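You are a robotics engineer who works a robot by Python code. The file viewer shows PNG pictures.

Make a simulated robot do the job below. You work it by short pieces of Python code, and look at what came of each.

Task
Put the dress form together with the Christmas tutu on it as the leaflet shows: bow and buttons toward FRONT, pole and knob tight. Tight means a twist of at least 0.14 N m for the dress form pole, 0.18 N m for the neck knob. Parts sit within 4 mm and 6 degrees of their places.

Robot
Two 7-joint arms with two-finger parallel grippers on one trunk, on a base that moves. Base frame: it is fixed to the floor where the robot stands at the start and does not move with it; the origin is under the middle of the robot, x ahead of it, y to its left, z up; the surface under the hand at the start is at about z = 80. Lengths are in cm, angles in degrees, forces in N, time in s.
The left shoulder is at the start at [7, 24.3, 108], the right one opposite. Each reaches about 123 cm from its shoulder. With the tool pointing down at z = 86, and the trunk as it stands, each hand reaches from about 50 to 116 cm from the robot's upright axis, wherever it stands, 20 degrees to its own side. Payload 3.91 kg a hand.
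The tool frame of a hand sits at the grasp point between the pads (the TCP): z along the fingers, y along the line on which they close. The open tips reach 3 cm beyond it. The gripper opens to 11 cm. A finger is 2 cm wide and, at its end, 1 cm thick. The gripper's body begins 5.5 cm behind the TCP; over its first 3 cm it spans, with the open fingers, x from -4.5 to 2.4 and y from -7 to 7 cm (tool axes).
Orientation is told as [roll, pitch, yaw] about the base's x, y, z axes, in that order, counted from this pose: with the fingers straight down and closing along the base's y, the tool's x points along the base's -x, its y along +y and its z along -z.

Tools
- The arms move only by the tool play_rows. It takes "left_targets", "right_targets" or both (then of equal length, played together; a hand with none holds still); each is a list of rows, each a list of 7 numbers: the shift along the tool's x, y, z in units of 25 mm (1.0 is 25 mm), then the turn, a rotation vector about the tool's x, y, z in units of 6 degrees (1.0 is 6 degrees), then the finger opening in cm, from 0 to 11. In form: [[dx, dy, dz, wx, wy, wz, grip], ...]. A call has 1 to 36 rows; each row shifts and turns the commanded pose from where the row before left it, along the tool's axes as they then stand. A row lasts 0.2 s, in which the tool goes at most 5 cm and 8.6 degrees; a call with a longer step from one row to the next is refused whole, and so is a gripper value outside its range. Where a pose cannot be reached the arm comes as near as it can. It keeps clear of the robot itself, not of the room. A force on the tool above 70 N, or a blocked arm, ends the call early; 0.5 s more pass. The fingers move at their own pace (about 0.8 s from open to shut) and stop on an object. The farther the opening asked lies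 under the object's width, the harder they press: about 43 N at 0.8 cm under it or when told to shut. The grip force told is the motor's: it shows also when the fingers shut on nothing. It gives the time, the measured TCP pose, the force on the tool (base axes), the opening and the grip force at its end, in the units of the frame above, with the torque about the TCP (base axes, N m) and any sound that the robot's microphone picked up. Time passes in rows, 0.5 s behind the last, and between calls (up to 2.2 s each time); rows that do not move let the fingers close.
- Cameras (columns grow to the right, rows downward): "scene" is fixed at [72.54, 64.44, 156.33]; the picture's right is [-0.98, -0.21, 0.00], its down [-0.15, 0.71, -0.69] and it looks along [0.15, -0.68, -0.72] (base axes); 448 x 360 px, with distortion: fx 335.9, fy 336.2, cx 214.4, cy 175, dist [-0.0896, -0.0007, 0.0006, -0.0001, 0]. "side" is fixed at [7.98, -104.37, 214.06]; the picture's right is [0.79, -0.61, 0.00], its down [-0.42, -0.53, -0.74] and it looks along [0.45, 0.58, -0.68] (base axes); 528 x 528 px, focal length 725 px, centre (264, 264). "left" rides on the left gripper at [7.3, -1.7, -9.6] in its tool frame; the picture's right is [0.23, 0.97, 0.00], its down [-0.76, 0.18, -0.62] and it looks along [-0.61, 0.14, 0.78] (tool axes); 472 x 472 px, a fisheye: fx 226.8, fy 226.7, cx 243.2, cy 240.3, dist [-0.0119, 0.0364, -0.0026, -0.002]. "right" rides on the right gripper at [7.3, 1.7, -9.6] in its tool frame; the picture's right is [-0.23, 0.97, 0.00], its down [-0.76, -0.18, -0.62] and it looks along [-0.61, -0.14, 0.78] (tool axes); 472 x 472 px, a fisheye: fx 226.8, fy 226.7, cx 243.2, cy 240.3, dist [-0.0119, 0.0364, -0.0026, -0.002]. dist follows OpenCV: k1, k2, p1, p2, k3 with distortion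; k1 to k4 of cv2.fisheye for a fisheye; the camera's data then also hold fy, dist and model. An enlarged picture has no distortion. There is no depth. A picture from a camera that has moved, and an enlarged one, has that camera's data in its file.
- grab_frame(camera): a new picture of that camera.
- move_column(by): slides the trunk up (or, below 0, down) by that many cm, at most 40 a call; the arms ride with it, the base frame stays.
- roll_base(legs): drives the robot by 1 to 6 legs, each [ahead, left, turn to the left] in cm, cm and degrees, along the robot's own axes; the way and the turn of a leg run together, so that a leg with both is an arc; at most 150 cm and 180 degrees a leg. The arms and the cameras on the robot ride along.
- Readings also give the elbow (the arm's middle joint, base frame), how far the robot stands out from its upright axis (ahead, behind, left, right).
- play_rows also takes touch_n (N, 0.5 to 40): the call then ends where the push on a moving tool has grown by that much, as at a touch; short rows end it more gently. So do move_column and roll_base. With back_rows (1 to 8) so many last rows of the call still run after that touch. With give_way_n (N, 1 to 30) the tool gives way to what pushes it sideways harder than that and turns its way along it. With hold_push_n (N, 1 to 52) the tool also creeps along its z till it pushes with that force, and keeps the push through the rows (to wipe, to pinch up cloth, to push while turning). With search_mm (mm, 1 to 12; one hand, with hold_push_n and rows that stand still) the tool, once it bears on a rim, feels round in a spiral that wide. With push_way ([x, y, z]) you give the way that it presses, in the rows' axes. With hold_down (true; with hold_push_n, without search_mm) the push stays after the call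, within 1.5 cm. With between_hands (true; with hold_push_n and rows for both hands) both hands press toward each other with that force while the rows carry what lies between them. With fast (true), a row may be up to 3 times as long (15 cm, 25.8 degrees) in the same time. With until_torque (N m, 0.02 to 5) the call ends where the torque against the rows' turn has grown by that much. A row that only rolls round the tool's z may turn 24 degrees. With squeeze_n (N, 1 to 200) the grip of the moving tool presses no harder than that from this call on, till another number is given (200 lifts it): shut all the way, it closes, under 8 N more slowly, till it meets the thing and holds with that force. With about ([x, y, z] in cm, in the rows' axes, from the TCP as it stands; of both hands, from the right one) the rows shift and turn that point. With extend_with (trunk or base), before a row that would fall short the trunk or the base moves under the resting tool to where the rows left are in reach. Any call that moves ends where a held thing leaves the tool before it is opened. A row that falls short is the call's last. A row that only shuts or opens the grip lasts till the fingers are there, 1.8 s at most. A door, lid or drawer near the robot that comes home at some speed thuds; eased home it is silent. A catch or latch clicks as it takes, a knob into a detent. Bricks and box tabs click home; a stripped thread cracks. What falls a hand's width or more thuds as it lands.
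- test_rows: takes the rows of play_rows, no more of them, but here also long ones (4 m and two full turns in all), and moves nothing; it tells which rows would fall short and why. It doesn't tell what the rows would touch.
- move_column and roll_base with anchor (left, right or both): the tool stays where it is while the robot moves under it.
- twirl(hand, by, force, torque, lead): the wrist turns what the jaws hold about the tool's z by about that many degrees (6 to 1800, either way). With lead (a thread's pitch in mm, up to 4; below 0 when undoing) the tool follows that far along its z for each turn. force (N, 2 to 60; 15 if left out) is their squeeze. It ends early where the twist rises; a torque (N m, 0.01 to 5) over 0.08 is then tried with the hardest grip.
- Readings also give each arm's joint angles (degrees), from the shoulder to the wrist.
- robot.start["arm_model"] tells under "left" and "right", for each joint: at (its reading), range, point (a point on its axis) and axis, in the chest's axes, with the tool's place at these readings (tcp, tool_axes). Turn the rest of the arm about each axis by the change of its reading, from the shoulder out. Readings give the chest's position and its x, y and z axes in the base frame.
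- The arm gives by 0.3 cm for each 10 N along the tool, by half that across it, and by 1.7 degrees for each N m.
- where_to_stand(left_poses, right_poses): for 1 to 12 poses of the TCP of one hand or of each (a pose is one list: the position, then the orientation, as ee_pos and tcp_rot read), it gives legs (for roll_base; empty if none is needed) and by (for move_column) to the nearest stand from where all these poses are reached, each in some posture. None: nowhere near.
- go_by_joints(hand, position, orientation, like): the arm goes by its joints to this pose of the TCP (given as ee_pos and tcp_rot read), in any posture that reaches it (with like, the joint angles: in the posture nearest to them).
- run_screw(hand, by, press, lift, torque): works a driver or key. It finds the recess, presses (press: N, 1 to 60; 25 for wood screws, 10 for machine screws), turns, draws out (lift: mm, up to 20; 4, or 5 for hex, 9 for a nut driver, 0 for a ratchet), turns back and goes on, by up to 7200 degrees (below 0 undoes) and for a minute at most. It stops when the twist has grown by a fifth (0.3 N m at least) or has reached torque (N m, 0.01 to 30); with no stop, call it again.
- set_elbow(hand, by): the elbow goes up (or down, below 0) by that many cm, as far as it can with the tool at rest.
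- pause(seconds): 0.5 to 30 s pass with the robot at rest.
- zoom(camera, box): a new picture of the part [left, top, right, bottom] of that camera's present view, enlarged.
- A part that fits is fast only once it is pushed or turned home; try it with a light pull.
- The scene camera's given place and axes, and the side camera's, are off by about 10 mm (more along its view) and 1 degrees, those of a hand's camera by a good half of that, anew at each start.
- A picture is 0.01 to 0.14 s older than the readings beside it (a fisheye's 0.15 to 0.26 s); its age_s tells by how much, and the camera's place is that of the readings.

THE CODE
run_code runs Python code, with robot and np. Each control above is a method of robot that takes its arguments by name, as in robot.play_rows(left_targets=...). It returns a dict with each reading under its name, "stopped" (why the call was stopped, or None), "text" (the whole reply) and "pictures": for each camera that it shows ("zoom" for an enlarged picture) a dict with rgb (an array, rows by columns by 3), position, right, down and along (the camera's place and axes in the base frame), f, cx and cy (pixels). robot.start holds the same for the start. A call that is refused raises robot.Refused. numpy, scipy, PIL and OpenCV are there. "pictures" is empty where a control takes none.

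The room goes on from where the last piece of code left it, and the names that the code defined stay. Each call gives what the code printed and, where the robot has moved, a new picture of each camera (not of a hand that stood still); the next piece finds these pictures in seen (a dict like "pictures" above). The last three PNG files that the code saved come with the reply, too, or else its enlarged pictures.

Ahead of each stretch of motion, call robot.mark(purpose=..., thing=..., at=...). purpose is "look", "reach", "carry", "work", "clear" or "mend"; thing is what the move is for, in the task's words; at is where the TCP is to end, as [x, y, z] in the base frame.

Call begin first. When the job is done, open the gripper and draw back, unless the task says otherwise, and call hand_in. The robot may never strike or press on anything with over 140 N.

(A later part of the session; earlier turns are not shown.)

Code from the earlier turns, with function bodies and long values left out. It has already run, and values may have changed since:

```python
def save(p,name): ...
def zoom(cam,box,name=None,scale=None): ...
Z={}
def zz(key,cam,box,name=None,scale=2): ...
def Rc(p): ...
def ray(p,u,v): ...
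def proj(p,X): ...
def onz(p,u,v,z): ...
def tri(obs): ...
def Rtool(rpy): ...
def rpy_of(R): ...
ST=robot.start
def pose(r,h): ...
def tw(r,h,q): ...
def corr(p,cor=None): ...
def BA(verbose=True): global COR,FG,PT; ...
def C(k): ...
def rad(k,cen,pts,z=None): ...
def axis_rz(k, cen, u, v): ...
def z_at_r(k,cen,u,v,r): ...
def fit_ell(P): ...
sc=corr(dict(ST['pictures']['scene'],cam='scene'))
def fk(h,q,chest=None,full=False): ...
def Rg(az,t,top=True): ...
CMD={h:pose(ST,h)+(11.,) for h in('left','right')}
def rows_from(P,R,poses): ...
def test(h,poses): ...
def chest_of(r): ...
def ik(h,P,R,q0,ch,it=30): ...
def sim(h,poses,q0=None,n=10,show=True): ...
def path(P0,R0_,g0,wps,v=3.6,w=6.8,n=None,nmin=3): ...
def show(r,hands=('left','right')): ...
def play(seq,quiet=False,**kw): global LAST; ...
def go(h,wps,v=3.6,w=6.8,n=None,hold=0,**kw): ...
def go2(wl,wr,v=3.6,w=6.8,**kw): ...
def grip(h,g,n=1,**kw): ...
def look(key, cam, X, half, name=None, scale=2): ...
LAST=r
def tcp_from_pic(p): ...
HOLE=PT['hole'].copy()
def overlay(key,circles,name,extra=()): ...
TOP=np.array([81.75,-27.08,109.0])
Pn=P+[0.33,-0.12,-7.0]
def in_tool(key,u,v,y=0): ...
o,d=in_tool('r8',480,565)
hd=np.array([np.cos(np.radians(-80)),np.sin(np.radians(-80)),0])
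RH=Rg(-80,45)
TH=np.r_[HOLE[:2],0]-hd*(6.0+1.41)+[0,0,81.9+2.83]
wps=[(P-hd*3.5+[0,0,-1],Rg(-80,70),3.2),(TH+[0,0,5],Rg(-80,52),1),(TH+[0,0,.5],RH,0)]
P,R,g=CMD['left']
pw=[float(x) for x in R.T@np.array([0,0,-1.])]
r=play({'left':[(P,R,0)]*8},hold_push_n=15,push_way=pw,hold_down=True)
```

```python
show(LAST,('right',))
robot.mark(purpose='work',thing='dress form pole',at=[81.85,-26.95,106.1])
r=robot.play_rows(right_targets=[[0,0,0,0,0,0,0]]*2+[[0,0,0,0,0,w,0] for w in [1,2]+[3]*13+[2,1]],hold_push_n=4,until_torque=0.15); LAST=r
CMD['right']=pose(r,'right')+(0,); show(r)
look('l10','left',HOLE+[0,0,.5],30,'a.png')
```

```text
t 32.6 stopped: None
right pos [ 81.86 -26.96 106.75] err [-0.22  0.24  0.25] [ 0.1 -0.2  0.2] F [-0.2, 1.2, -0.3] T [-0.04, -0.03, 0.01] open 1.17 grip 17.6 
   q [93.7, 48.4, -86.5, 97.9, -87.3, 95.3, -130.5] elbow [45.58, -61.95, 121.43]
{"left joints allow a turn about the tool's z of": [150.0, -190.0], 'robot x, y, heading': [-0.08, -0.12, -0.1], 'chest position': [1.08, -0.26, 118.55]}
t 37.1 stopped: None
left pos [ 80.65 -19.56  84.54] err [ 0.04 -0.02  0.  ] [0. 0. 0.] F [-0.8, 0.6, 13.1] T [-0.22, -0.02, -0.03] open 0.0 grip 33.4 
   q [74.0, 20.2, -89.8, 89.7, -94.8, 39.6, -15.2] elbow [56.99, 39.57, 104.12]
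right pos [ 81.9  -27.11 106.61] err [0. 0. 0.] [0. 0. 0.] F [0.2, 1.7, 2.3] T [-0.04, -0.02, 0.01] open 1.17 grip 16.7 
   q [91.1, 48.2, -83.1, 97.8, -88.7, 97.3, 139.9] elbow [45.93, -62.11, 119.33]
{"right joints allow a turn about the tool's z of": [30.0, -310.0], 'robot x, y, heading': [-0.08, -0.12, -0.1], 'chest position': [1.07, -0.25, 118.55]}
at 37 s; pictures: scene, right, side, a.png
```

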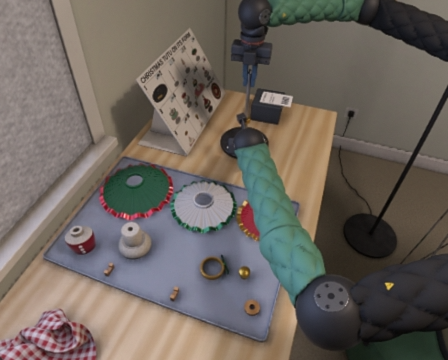

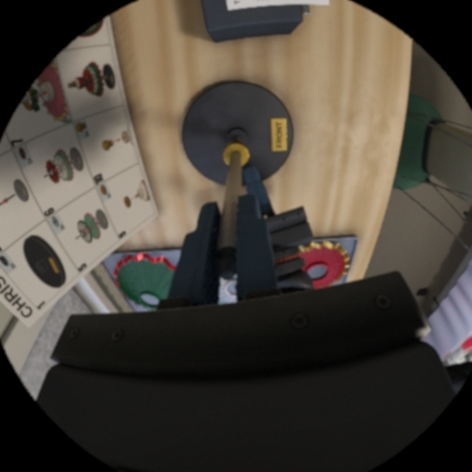

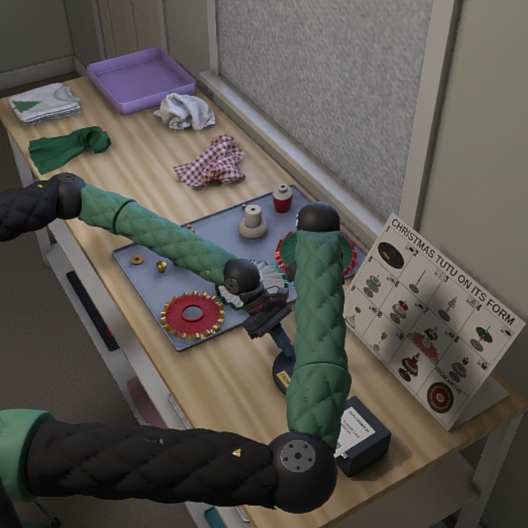

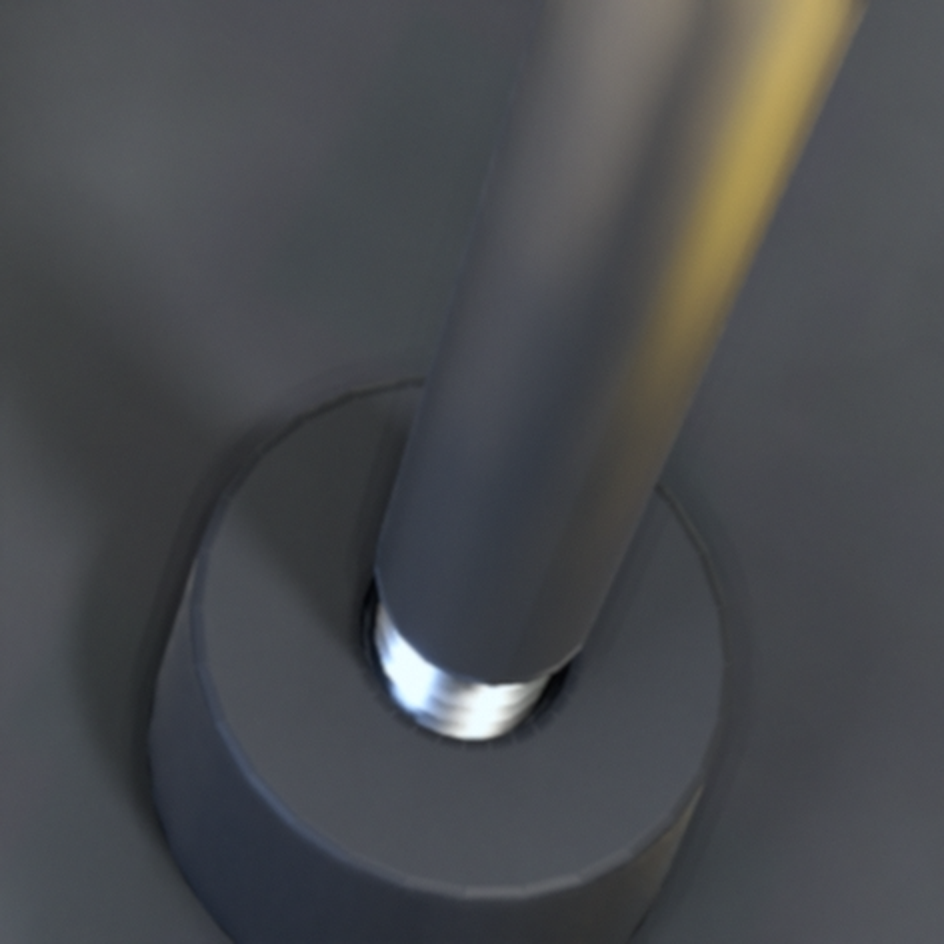

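```python
r=robot.twirl(hand='right',by=1800,force=15,torque=0.21,lead=1.5); LAST=r
CMD['right']=pose(r,'right')+(r['right_opening'],); show(r); print(r['text'][-700:])
look('l11','left',HOLE+[0,0,.5],30,'a.png')
```

```text
t 100.2 stopped: None
left pos [ 80.61 -19.54  84.54] err [0. 0. 0.] [0. 0. 0.] F [-0.2, 0.2, 14.7] T [-0.15, -0.01, -0.01] open 0.0 grip 33.2 
   q [73.9, 20.3, -89.8, 89.7, -94.9, 39.5, -15.2] elbow [57.15, 39.63, 104.3]
right pos [ 81.78 -26.97 105.96] err [0. 0. 0.] [0. 0. 0.] F [0.8, -0.3, -0.7] T [-0.01, 0.03, -0.02] open 1.97 grip 0.1 
   q [72.8, 43.8, -57.8, 97.9, -100.7, 110.9, 149.8] elbow [46.82, -59.33, 108.37]
{'robot x, y, heading': [-0.08, -0.12, -0.1], 'chest position': [1.08, -0.32, 118.66], 'fingers rolled': 1090.0, 'strokes': 7}
left_joint angles: [73.9, 20.3, -89.8, 89.7, -94.9, 39.5, -15.2]
left_elbow: [57.15, 39.63, 104.3]
right_ee_pos: [81.78, -26.97, 105.96]
right_tcp_rot: [-0.1, 0.0, 78.8]
right_wrist_force: [0.8, -0.3, -0.7]
right_mean force: [0.12, -0.03, -0.01]
right_torque: [-0.01, 0.03, -0.02]
right_opening: 1.97
right_grip_force: 0.1
right_joint angles: [72.8, 43.8, -57.8, 97.9, -100.7, 110.9, 149.8]
right_elbow: [46.82, -59.33, 108.37]
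trunk travel left (down, up): [-63.1, 30.9]
robot x, y, heading: [-0.08, -0.12, -0.1]
stands out: [88.3, 27.0, 47.0, 69.5]
chest position: [1.08, -0.32, 118.66]
chest axes: [[1.0, 0.0, -0.0096], [0.0, 1.0, 0.0018], [0.0096, -0.0018, 1.0]]
fingers rolled: 1090.0
strokes: 7
at 100 s; pictures: scene, right, side, a.png
```

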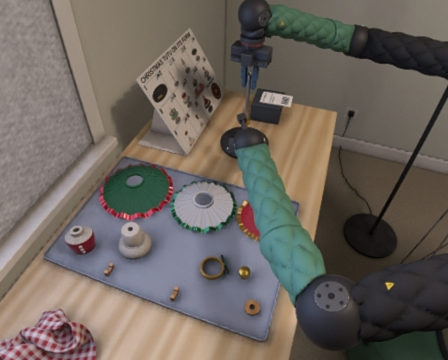

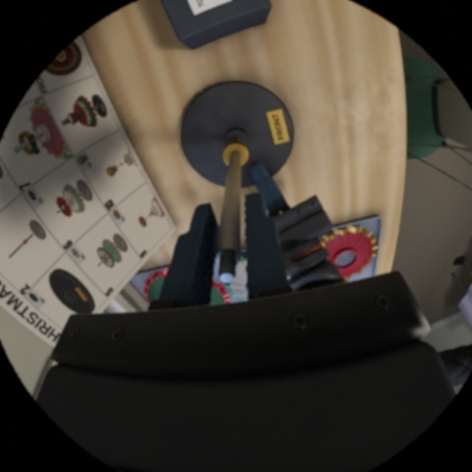

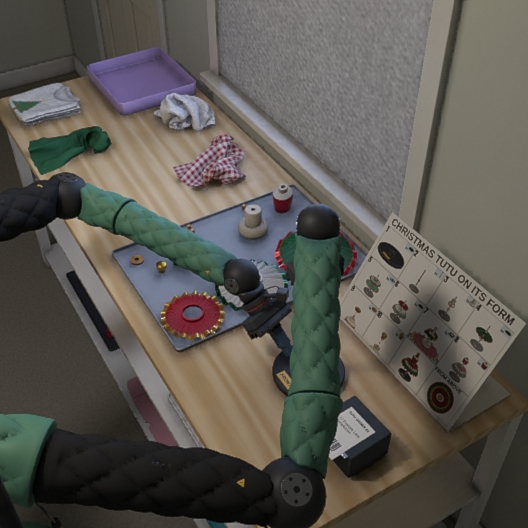

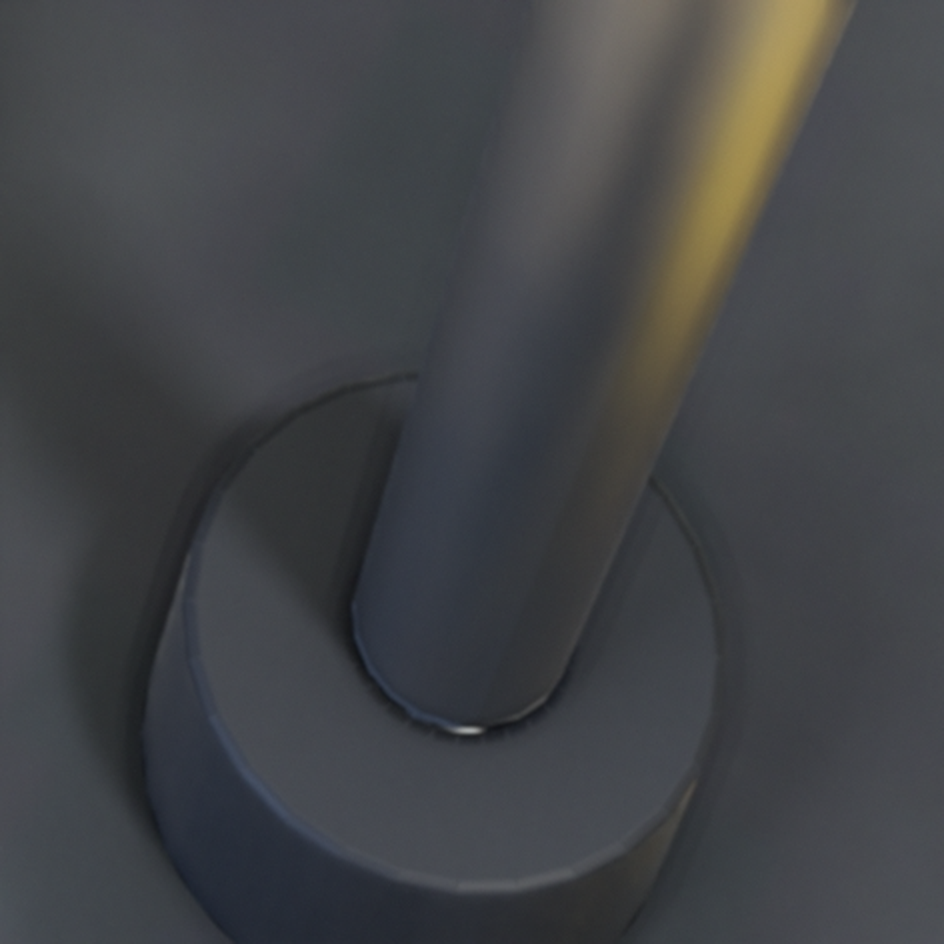

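```python
r=robot.twirl(hand='right',by=720,force=15,torque=0.21,lead=1.5); LAST=r
CMD['right']=pose(r,'right')+(r['right_opening'],); show(r); print(r['text'][-300:])
look('l12','left',HOLE+[0,0,.5],30,'a.png')
```

```text
t 138.8 stopped: the twist at the wrist rose to the torque asked for
left pos [ 80.61 -19.55  84.54] err [ 0.   -0.01  0.  ] [0. 0. 0.] F [-0.1, -0.8, 14.1] T [-0.23, -0.05, 0.0] open 0.0 grip 33.3 
   q [73.9, 20.3, -89.8, 89.7, -94.9, 39.5, -15.2] elbow [57.15, 39.63, 104.3]
right pos [ 81.64 -27.03 105.71] err [0. 0. 0.] [0. 0. 0.] F [0.1, -0.2, -0.8] T [-0.04, 0.02, 0.03] open 2.04 grip 0.1 
   q [77.0, 45.9, -64.3, 98.1, -97.1, 106.2, -19.2] elbow [46.31, -60.73, 111.17]
{'robot x, y, heading': [-0.08, -0.12, -0.1], 'chest position': [1.08, -0.33, 118.66], 'fingers rolled': 184.0, 'strokes': 5}
63.3, 30.7]
robot x, y, heading: [-0.08, -0.12, -0.1]
stands out: [88.4, 27.0, 47.0, 70.7]
chest position: [1.08, -0.33, 118.66]
chest axes: [[1.0, 0.0, -0.0096], [0.0, 1.0, 0.0019], [0.0096, -0.0019, 1.0]]
fingers rolled: 184.0
strokes: 5
stopped: the twist at the wrist rose to the torque asked for
at 139 s; pictures: scene, right, side, a.png
```

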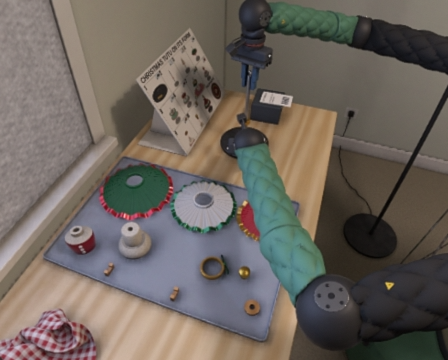

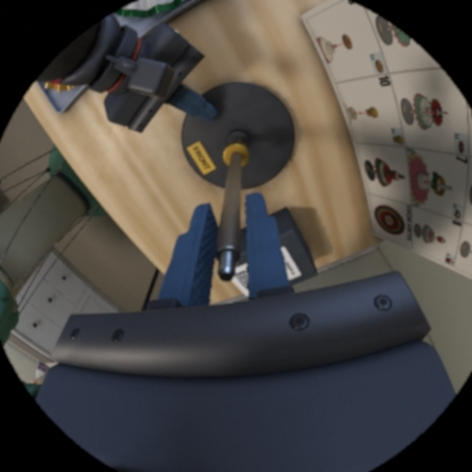

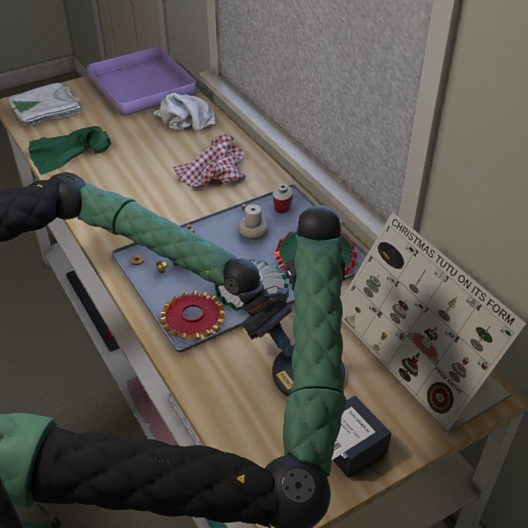

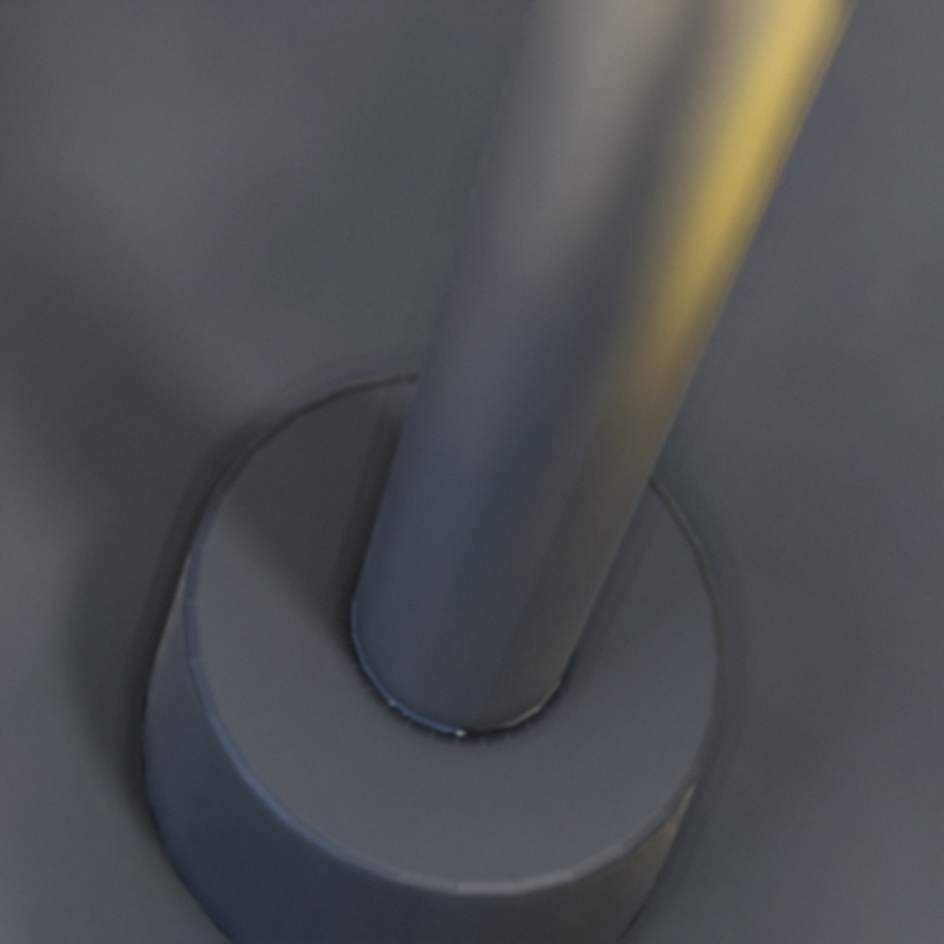

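```python
print('lamp base',onz(sc,371,232,3),'pole at',[onz(sc,447,110,z) for z in (60,80,100)], 'robot base',onz(sc,400,320,20))
print(rpy_of(CMD['right'][1]))
for PK,RK in [((62,-36,103),Rg(15,60)),((64,-38,100),Rg(15,50))]:
    print('right'); q=sim('right',[((81.7,-27,113),CMD['right'][1]),(PK,RK),((74.5,-28.5,85),Rg(10,55))])
print('left')
q=sim('left',[((80.6,-17,92),Rg(-80,45)),(PT['hip']+[-1,0,0],Rg(-25,50)),((95,5,117),Rg(-25,50)),((80.7,-26.4,117),Rg(-25,50)),((80.7,-26.4,98),Rg(-25,50))])
```

```text
lamp base [  8.919 -60.362   3.   ] pole at [array([ -18.669, -106.063,   60.   ]), array([  0.114, -70.755,  80.   ]), array([ 18.897, -35.447, 100.   ])] robot base [ 7.237 -2.582 20.   ]
[  -0.2    0.8 -111.7]
right
[ 81.7 -27.  113. ] [ 82.  45. -63.  97. -94. 111. -18.] min|q6| 107 err 0.0 elbow [ 49. -60. 114.]
[ 62. -36. 103.] [  44.   87.  -51.  142. -148.   46.   62.] min|q6| 46 err 0.02 elbow [ 14. -78. 116.]
[ 74.5 -28.5  85. ] [  40.   61.  -58.  123. -162.   55.   60.] min|q6| 48 err 0.0 elbow [ 28. -70.  97.]
right
[ 81.7 -27.  113. ] [ 82.  45. -63.  97. -94. 111. -18.] min|q6| 107 err 0.0 elbow [ 49. -60. 114.]
[ 64. -38. 100.] [  47.   85.  -54.  137. -134.   50.   50.] min|q6| 50 err 0.01 elbow [ 16. -78. 114.]
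[ 74.5 -28.5  85. ] [  40.   61.  -59.  123. -162.   55.   61.] min|q6| 51 err 0.0 elbow [ 28. -70.  98.]
left
[ 80.6 -17.   92. ] [ 78.  23. -88.  94. -92.  44. -14.] min|q6| 40 err 0.0 elbow [ 58.  42. 108.]
[102.   21.6  88.5] [  75.   42.  -85.   83. -122.   36.   28.] min|q6| 36 err 0.0 elbow [ 49.  58. 107.]
[ 95.   5. 117.] [  91.   35.  -79.   96. -119.   61.   41.] min|q6| 39 err 0.0 elbow [ 55.  52. 120.]
[ 80.7 -26.4 117. ] [  94.    9.  -82.   97. -131.   75.   66.] min|q6| 62 err 0.0 elbow [ 62.  29. 122.]
[ 80.7 -26.4  98. ] [  83.   10.  -90.   97. -145.   69.   72.] min|q6| 69 err 0.0 elbow [ 62.  29. 111.]
at 139 s; pictures: none, as the robot has not moved
```

```python
print('lamp by right cam',onz(corr(dict(ST['pictures']['right'],cam='right')),136,18,3))
RHI=Rg(-25,50); GH=np.r_[PT['hip'][:2],PT['hip'][2]-1.5]; THI=GH-RHI[:,2]*1.6
robot.mark(purpose='reach',thing='hips of the dress form',at=[float(x) for x in THI])
Pl,Rl,_=CMD['left']; Pr,Rr,_=CMD['right']
RPK=Rg(68,0)
wl=[(Pl+[-.3,2,4],Rl,0),((86,3,97),Rg(-55,48),4),(THI-RHI[:,2]*6.5,RHI,7)]
wr=[(Pr+[0,0,4],Rr,2.6),(Pr+[0,-.5,8.5],RPK,3),((83,-38,115),RPK,4),((84,-48,112),RPK,4.5)]
n=len(path(*CMD['left'],wl,3,6))
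sr=path(*CMD['right'],wr,2,6,n)
for p in sr[:12]: print(p[0],round(p[2],1))
r=play({'left':path(*CMD['left'],wl,3,6,len(sr)),'right':sr})
look('l13','left',PT['hip']-[0,0,2],75,'a.png'); print(proj(C('l13'),PT['hip']))
look('s13','scene',HOLE+[0,0,14],60,'b.png'); look('d13','side',HOLE+[0,0,14],60,'c.png')
```

```text
lamp by right cam [ 11.584 -57.98    3.   ]
[ 81.64  -27.03  105.985] 2.1
[ 81.64  -27.03  106.809] 2.2
[ 81.64 -27.03 108.18] 2.4
[ 81.64  -27.03  109.823] 2.6
[ 81.64  -27.122 111.807] 2.8
[ 81.64  -27.338 113.623] 2.9
[ 81.647 -27.663 114.289] 3.0
[ 81.749 -28.566 114.51 ] 3.2
[ 81.945 -30.047 114.688] 3.4
[ 82.201 -31.907 114.824] 3.5
[ 82.482 -33.951 114.92 ] 3.7
[ 82.753 -35.981 114.978] 3.8
t 143.8 stopped: None
left pos [97.53 24.19 91.87] err [ 0.11 -0.03 -0.32] [ 0.7  0.3 -0.1] F [0.4, 1.1, -0.8] T [-0.01, 0.01, 0.01] open 6.95 grip 0.0 
   q [75.4, 48.0, -84.0, 91.7, -123.4, 39.4, 30.2] elbow [44.77, 62.22, 110.05]
right pos [ 83.99 -48.03 112.07] err [-0.01 -0.03  0.07] [0.1 0.1 0.1] F [0.3, -0.1, -0.2] T [0.0, 0.0, 0.01] open 4.44 grip 0.1 
   q [90.2, 58.2, -76.5, 87.5, -90.7, 103.2, -38.9] elbow [38.62, -67.83, 120.1]
{"left joints allow a turn about the tool's z of": [260.0, -200.0], "right joints allow a turn about the tool's z of": [210.0, -130.0], 'robot x, y, heading': [-0.08, -0.12, -0.1], 'chest position': [1.09, -0.15, 119.13]}
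[491.967 467.878]
at 144 s; pictures: scene, right, left, side, a.png, b.png, c.png
```

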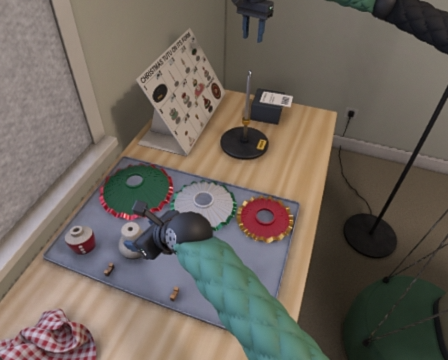

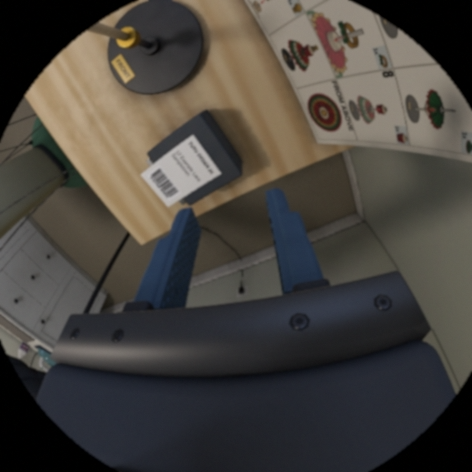

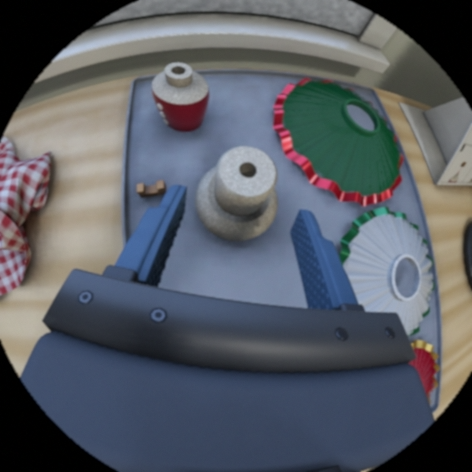

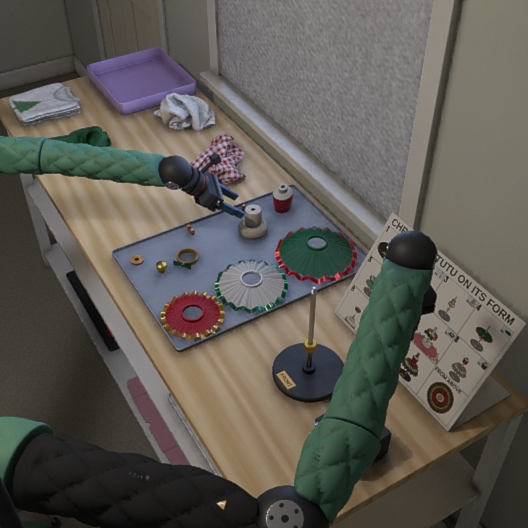

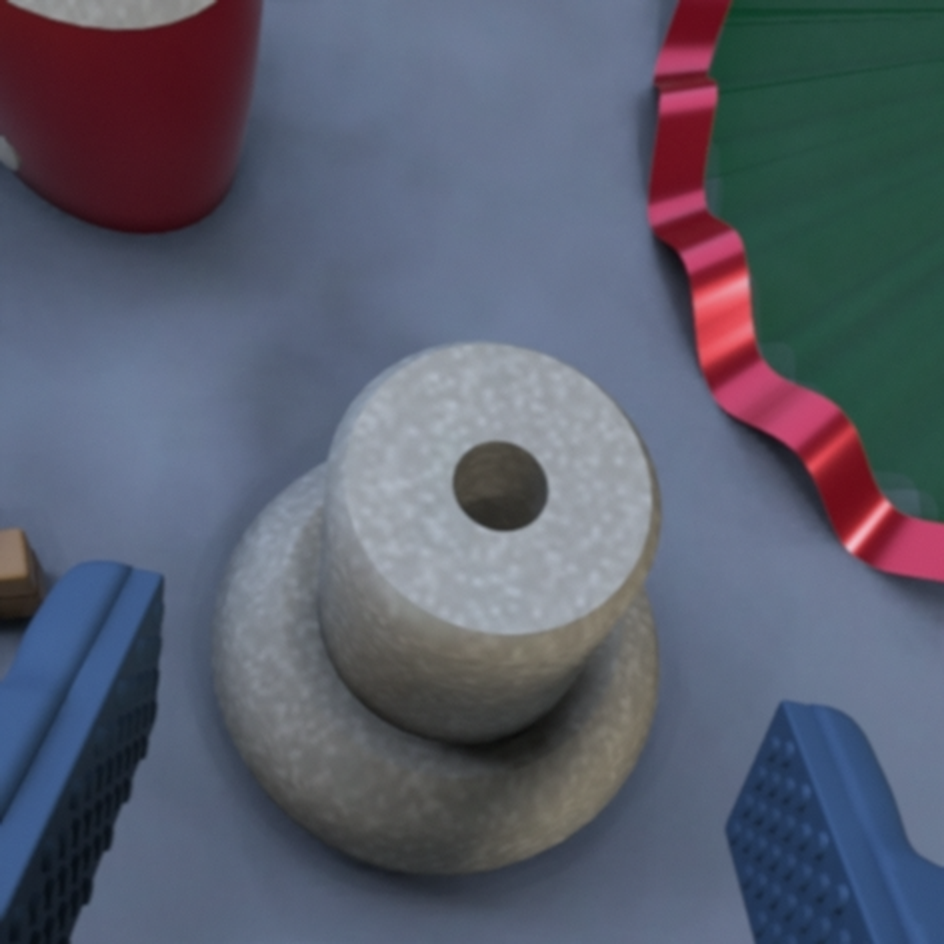

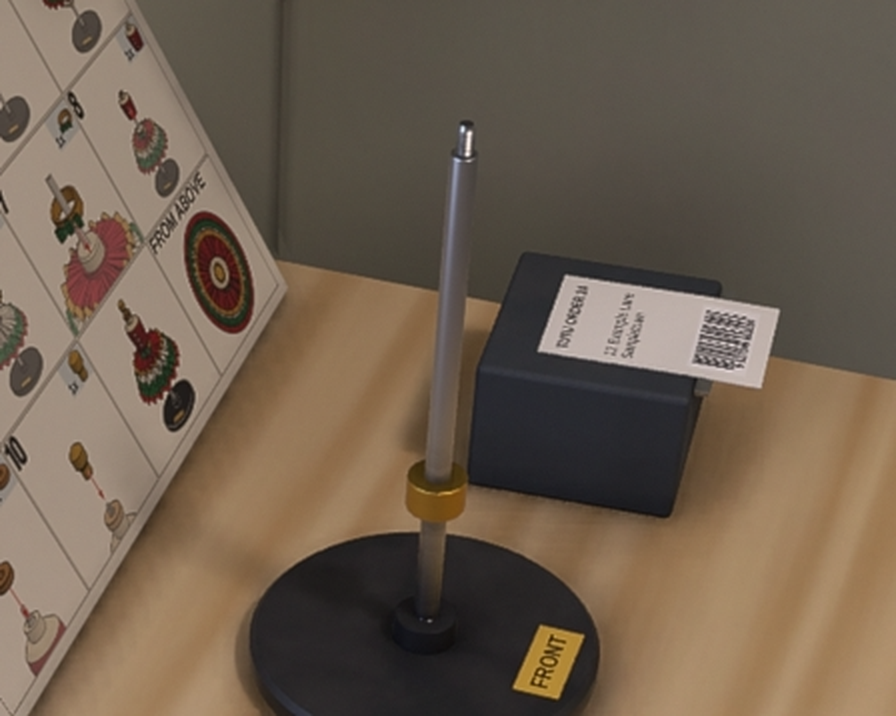

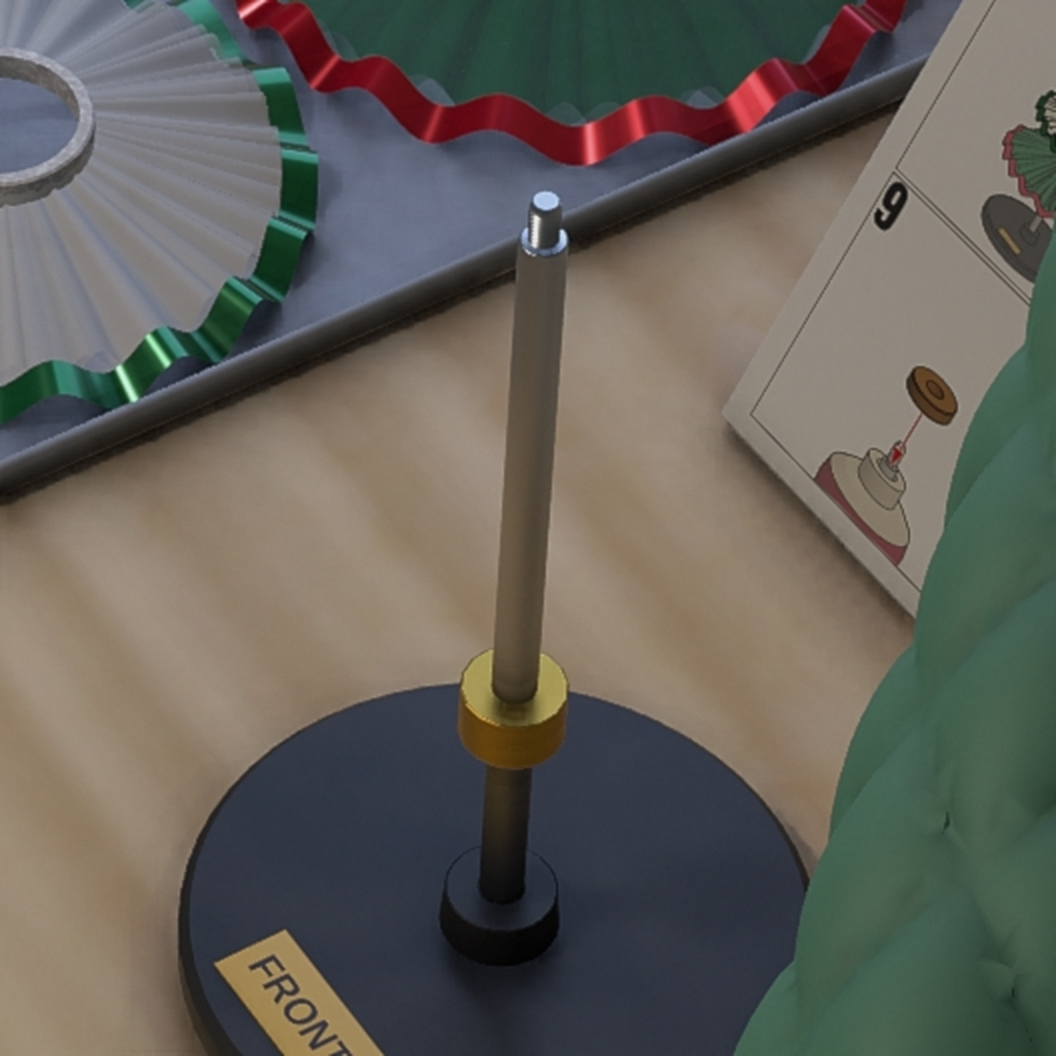

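```python
def sync(h):
    CMD[h]=pose(LAST,h)+(CMD[h][2],)
print('top',tri([(C('s13'),466,124),(C('d13'),546,201)]),'shoulder',tri([(C('s13'),464,153),(C('d13'),544,240)]),'collar',tri([(C('s13'),437,476),(C('d13'),515,686)]),'boss',tri([(C('s13'),426,612),(C('d13'),501,888)]))
print('label',tri([(C('s13'),513,690),(C('d13'),287,930)]),tri([(C('s13'),560,699),(C('d13'),215,963)]))
print('hip by left',onz(C('l13'),500,486,PT['hip'][2]),PT['hip'])
P,R=pose(LAST,'left'); print(tcp_from_pic(Z['l13'])[0],P)
for q in [(1,1,3),(-1,1,3),(1,-1,3)]:
    X=tw(LAST,'left',(q[0]*FG[0],q[1]*(3.475+FG[1]),FG[2])); print(q,proj(C('l13'),X))
look('l14','left',PT['bod']-[0,0,3],45,'a.png'); print(proj(C('l14'),PT['bod']))
look('l15','left',PT['green'],45,'b.png'); print(proj(C('l15'),PT['green']))
look('d15','side',PT['hip'],60,'c.png'); print(proj(C('d15'),[PT['hip'],PT['bod']]))
```

```text
top (array([ 81.858, -26.908, 108.498]), [0.06, 0.06]) shoulder (array([ 81.848, -26.927, 107.209]), [0.05, 0.05]) collar (array([ 81.836, -26.901,  91.128]), [0.03, 0.03]) boss (array([ 81.791, -26.93 ,  83.151]), [0.05, 0.05])
label (array([ 77.088, -23.731,  81.864]), [0.03, 0.03]) (array([ 74.846, -23.468,  81.969]), [0.04, 0.04])
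hip by left [102.76   21.563  88.484] [103.041  21.596  88.484]
[97.402 24.194 91.828] [97.53 24.19 91.87]
(1, 1, 3) [780.306 688.719]
(-1, 1, 3) [724.297 816.648]
(1, -1, 3) [163.093 563.116]
[510.738 386.006]
[368.414 579.352]
[[528.917 530.911]
 [792.473 331.486]]
at 144 s; pictures: a.png, b.png, c.png
```

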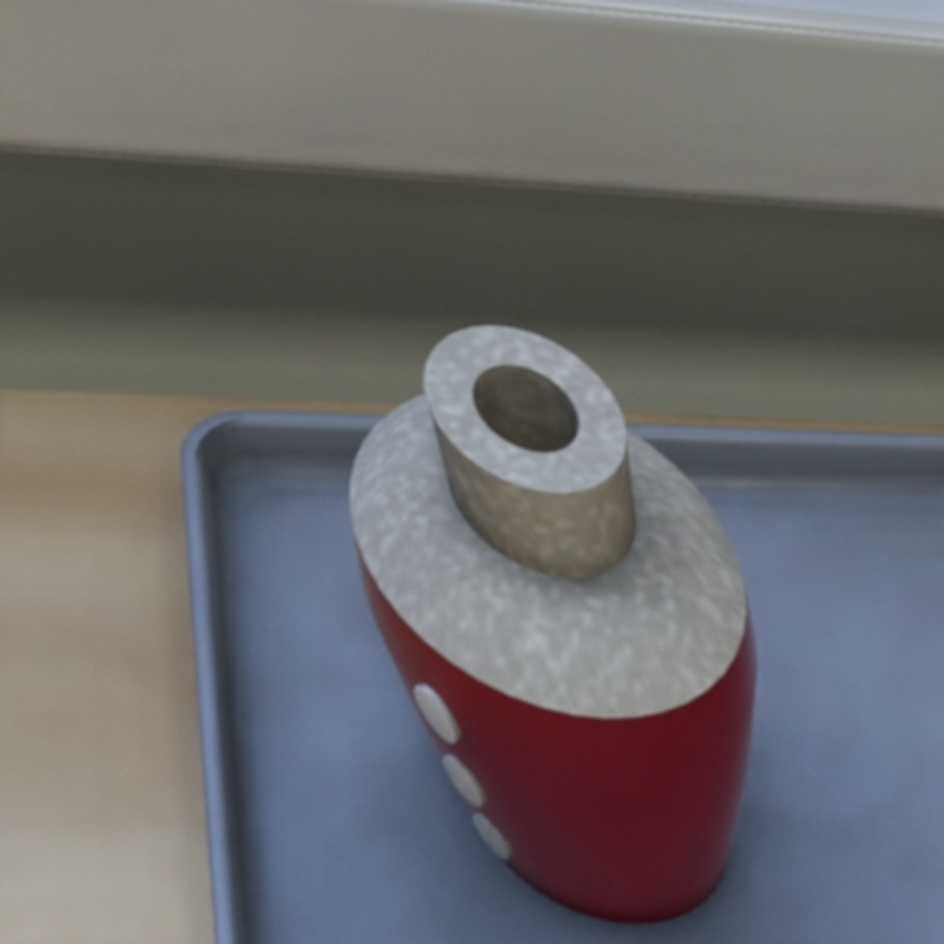

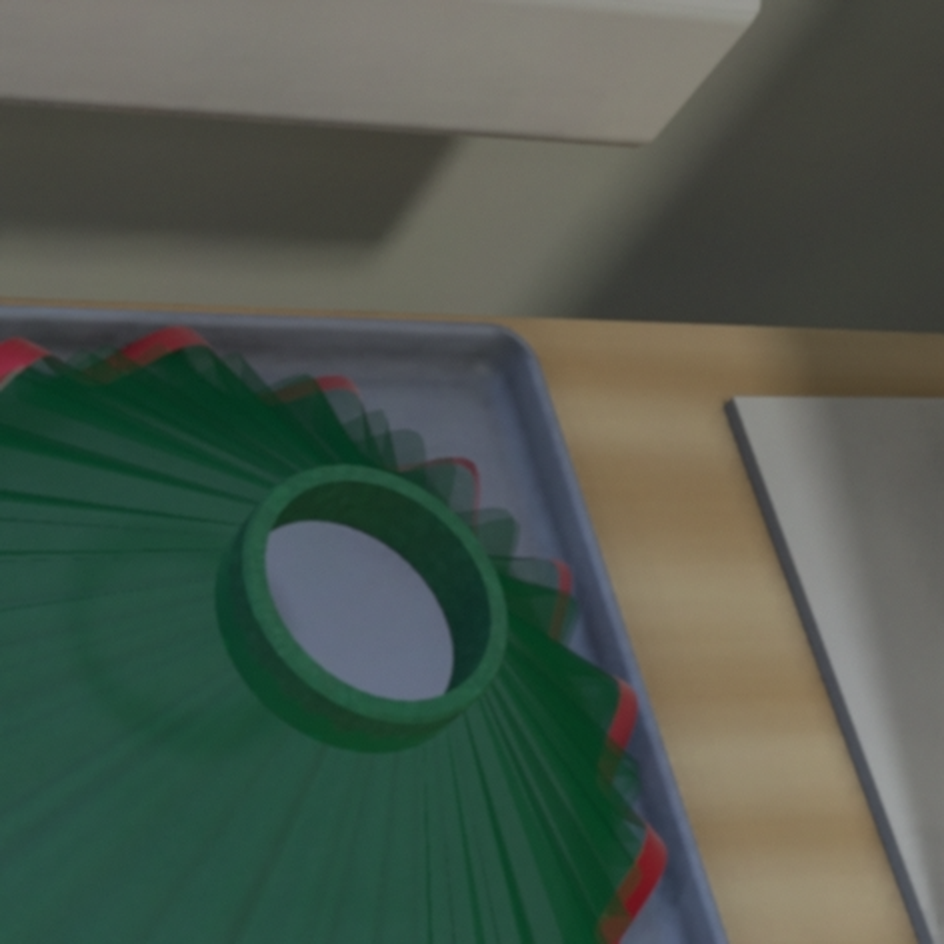

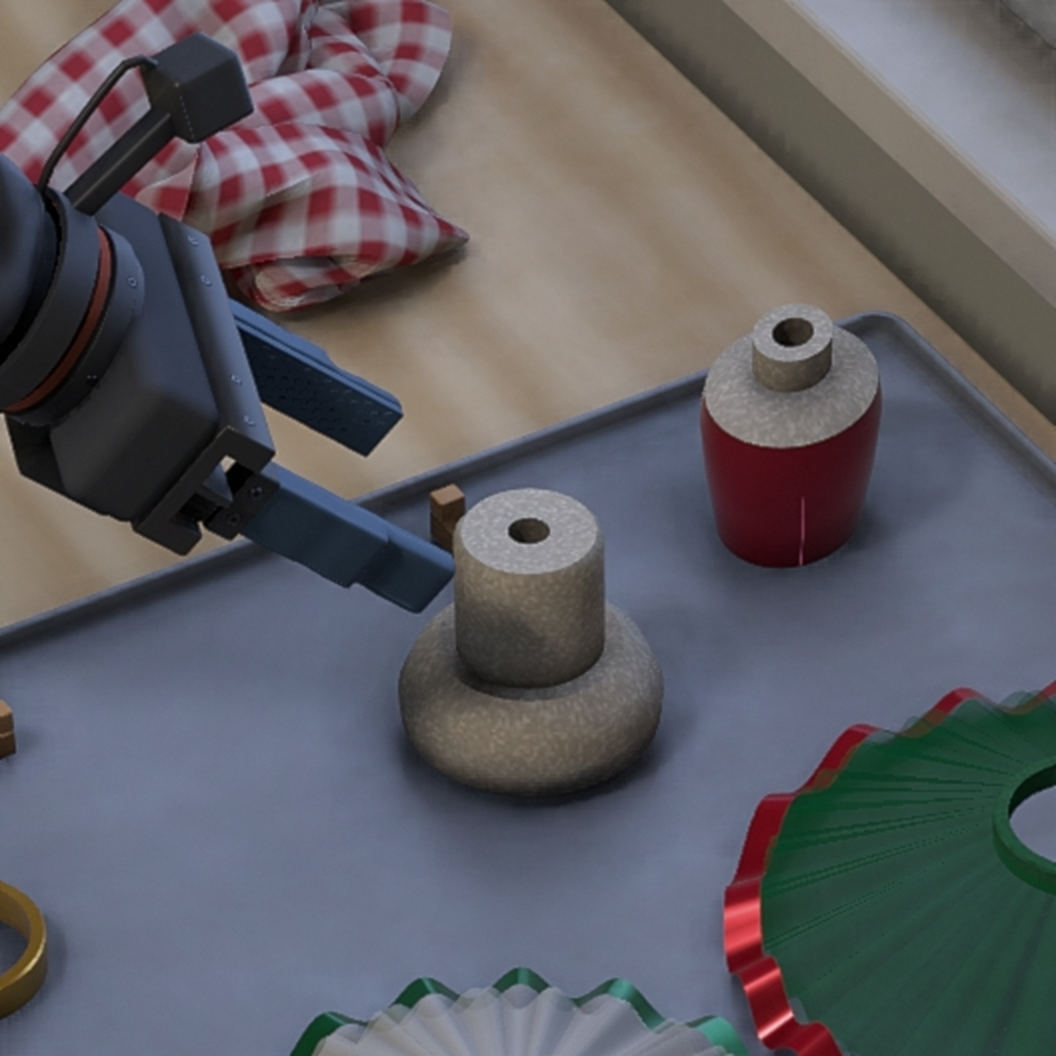

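```python
POLE=np.array([81.84,-26.91]); ZTOP=108.5; ZSH=107.2; ZCOL=91.13
sync('left')
GH=np.array([102.92,21.58,PT['hip'][2]-1.5]); THI=GH-RHI[:,2]*1.6
r=go('left',[(THI,RHI,6.6)],v=1.8)
r=grip('left',0,n=3,squeeze_n=25)
look('l16','left',PT['hip']-[0,0,1],75,'a.png'); print(proj(C('l16'),PT['hip']))
look('d16','side',PT['hip'],50,'b.png'); print(proj(C('d16'),[PT['hip']]))
```

```text
t 145.9 stopped: None
left pos [101.88  22.07  87.95] err [ 0.07 -0.03 -0.06] [-0.3 -0.2 -0. ] F [-0.4, -0.4, -1.0] T [0.03, -0.01, 0.0] open 6.65 grip 0.0 
   q [73.3, 42.5, -83.7, 83.3, -122.8, 35.7, 27.7] elbow [47.49, 57.95, 107.67]
{"left joints allow a turn about the tool's z of": [280.0, -200.0], 'robot x, y, heading': [-0.08, -0.12, -0.1], 'chest position': [1.12, -0.19, 119.13]}
t 147.7 stopped: None
left pos [101.89  22.08  87.99] err [ 0.08 -0.02 -0.02] [-0.1  0.1 -0.1] F [0.1, -0.3, -0.2] T [0.02, 0.01, 0.0] open 4.73 grip 25.0 
   q [73.5, 42.4, -83.8, 83.3, -122.6, 36.0, 27.4] elbow [47.88, 57.98, 107.6]
{"left joints allow a turn about the tool's z of": [280.0, -200.0], 'robot x, y, heading': [-0.08, -0.12, -0.1], 'chest position': [1.13, -0.18, 119.13]}
[490.813 467.324]
[529.041 531.394]
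at 148 s; pictures: scene, left, side, a.png, b.png
```

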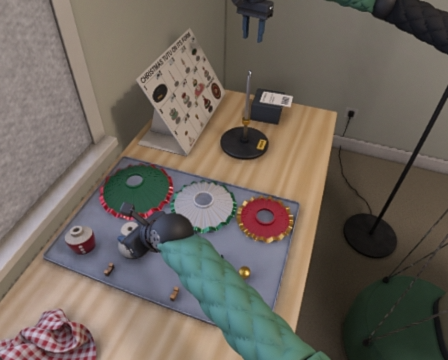

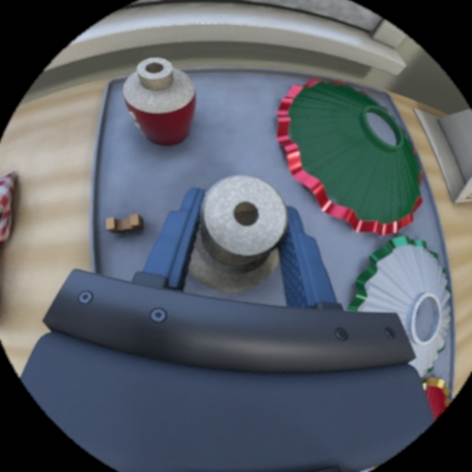

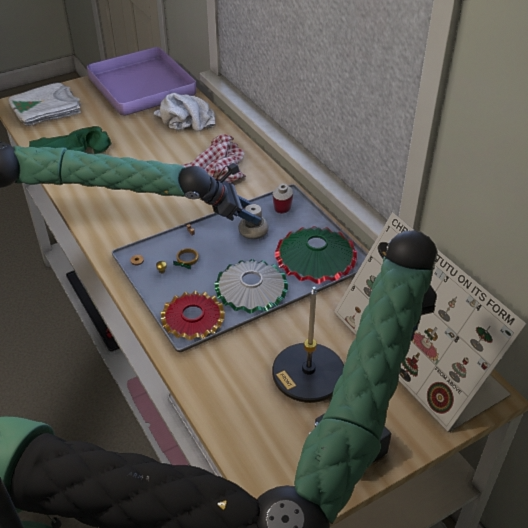

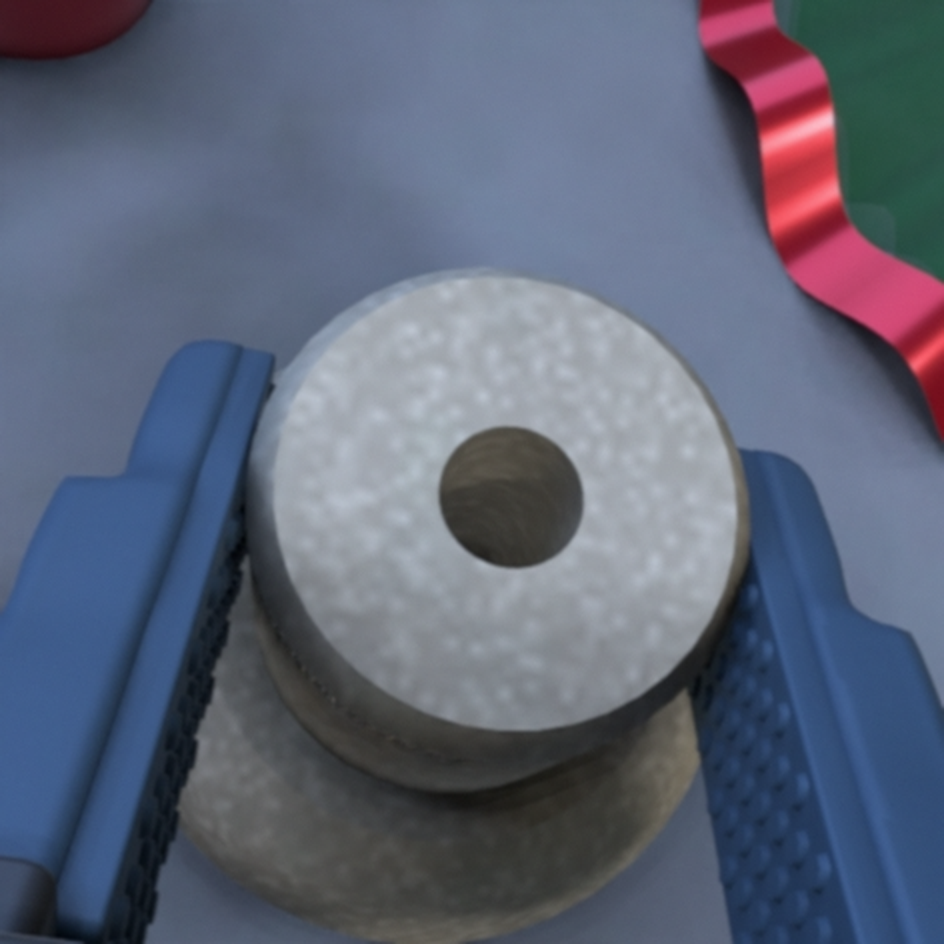

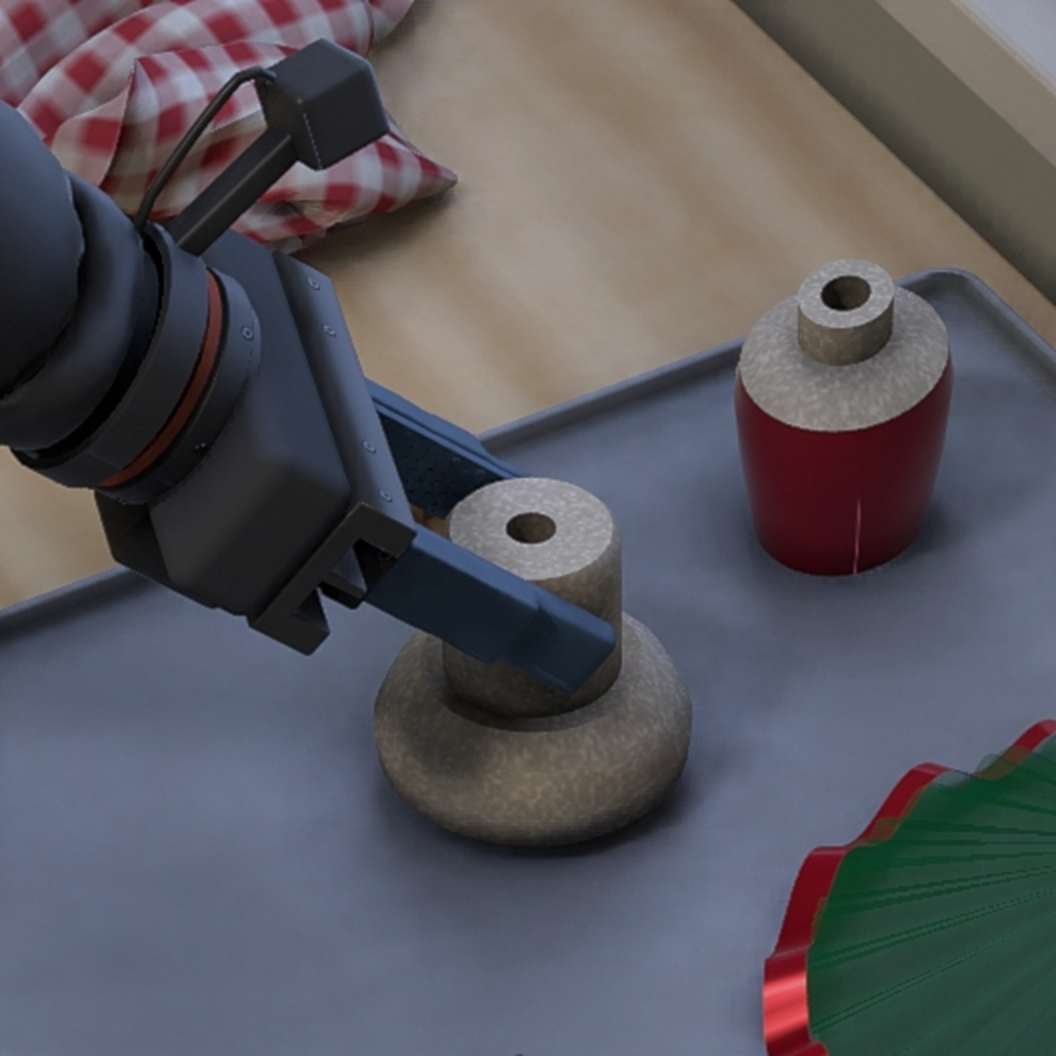

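```python
X,e=tri([(C('l16'),511,497),(C('d16'),531,527)]); print(X,e)
P,R=pose(LAST,'left'); hip_t=R.T@(X-P); print(hip_t)
sync('left'); RHI=R
T2=np.r_[POLE,ZTOP+1.0+7.83]-R@hip_t
robot.mark(purpose='carry',thing='hips of the dress form',at=[float(x) for x in T2-[0,0,ZTOP+1-ZCOL]])
wps=[(P+[0,0,5],R,0),((96,9,110),R,0),((T2[0]+2.5,T2[1]+7,T2[2]+1.5),R,0),(T2+[0,0,0],R,0)]
r=go('left',wps,hold=1)
HT=tw(LAST,'left',hip_t); print(HT)
look('s17','scene',HT-[0,0,5],30,'a.png'); look('d17','side',HT-[0,0,5],40,'b.png'); look('l17','left',HT-[0,0,1],75,'c.png')
for k in('s17','d17','l17'): print(proj(C(k),[HT,np.r_[POLE,ZTOP]]))
```

```text
[102.83   21.485  88.734] [0.17, 0.17]
[1.279 0.142 0.367]
t 152.4 stopped: None
left pos [ 80.66 -26.28 116.49] err [-0.24  0.04 -0.1 ] [-0.  0.  0.] F [-0.3, 0.1, -0.6] T [0.04, 0.02, -0.01] open 4.73 grip 25.1 
   q [92.9, 9.6, -81.3, 97.2, -131.4, 75.6, 65.6] elbow [61.01, 29.49, 121.88]
{"left joints allow a turn about the tool's z of": [270.0, -140.0], 'robot x, y, heading': [-0.08, -0.12, -0.1], 'chest position': [1.42, -0.47, 118.44]}
[ 81.6   -26.875 117.234]
[[463.258 122.159]
 [415.254 538.959]]
[[543.462 288.903]
 [530.606 694.816]]
[[490.012 464.032]
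 [383.931 615.402]]
at 152 s; pictures: scene, left, side, a.png, b.png, c.png
```

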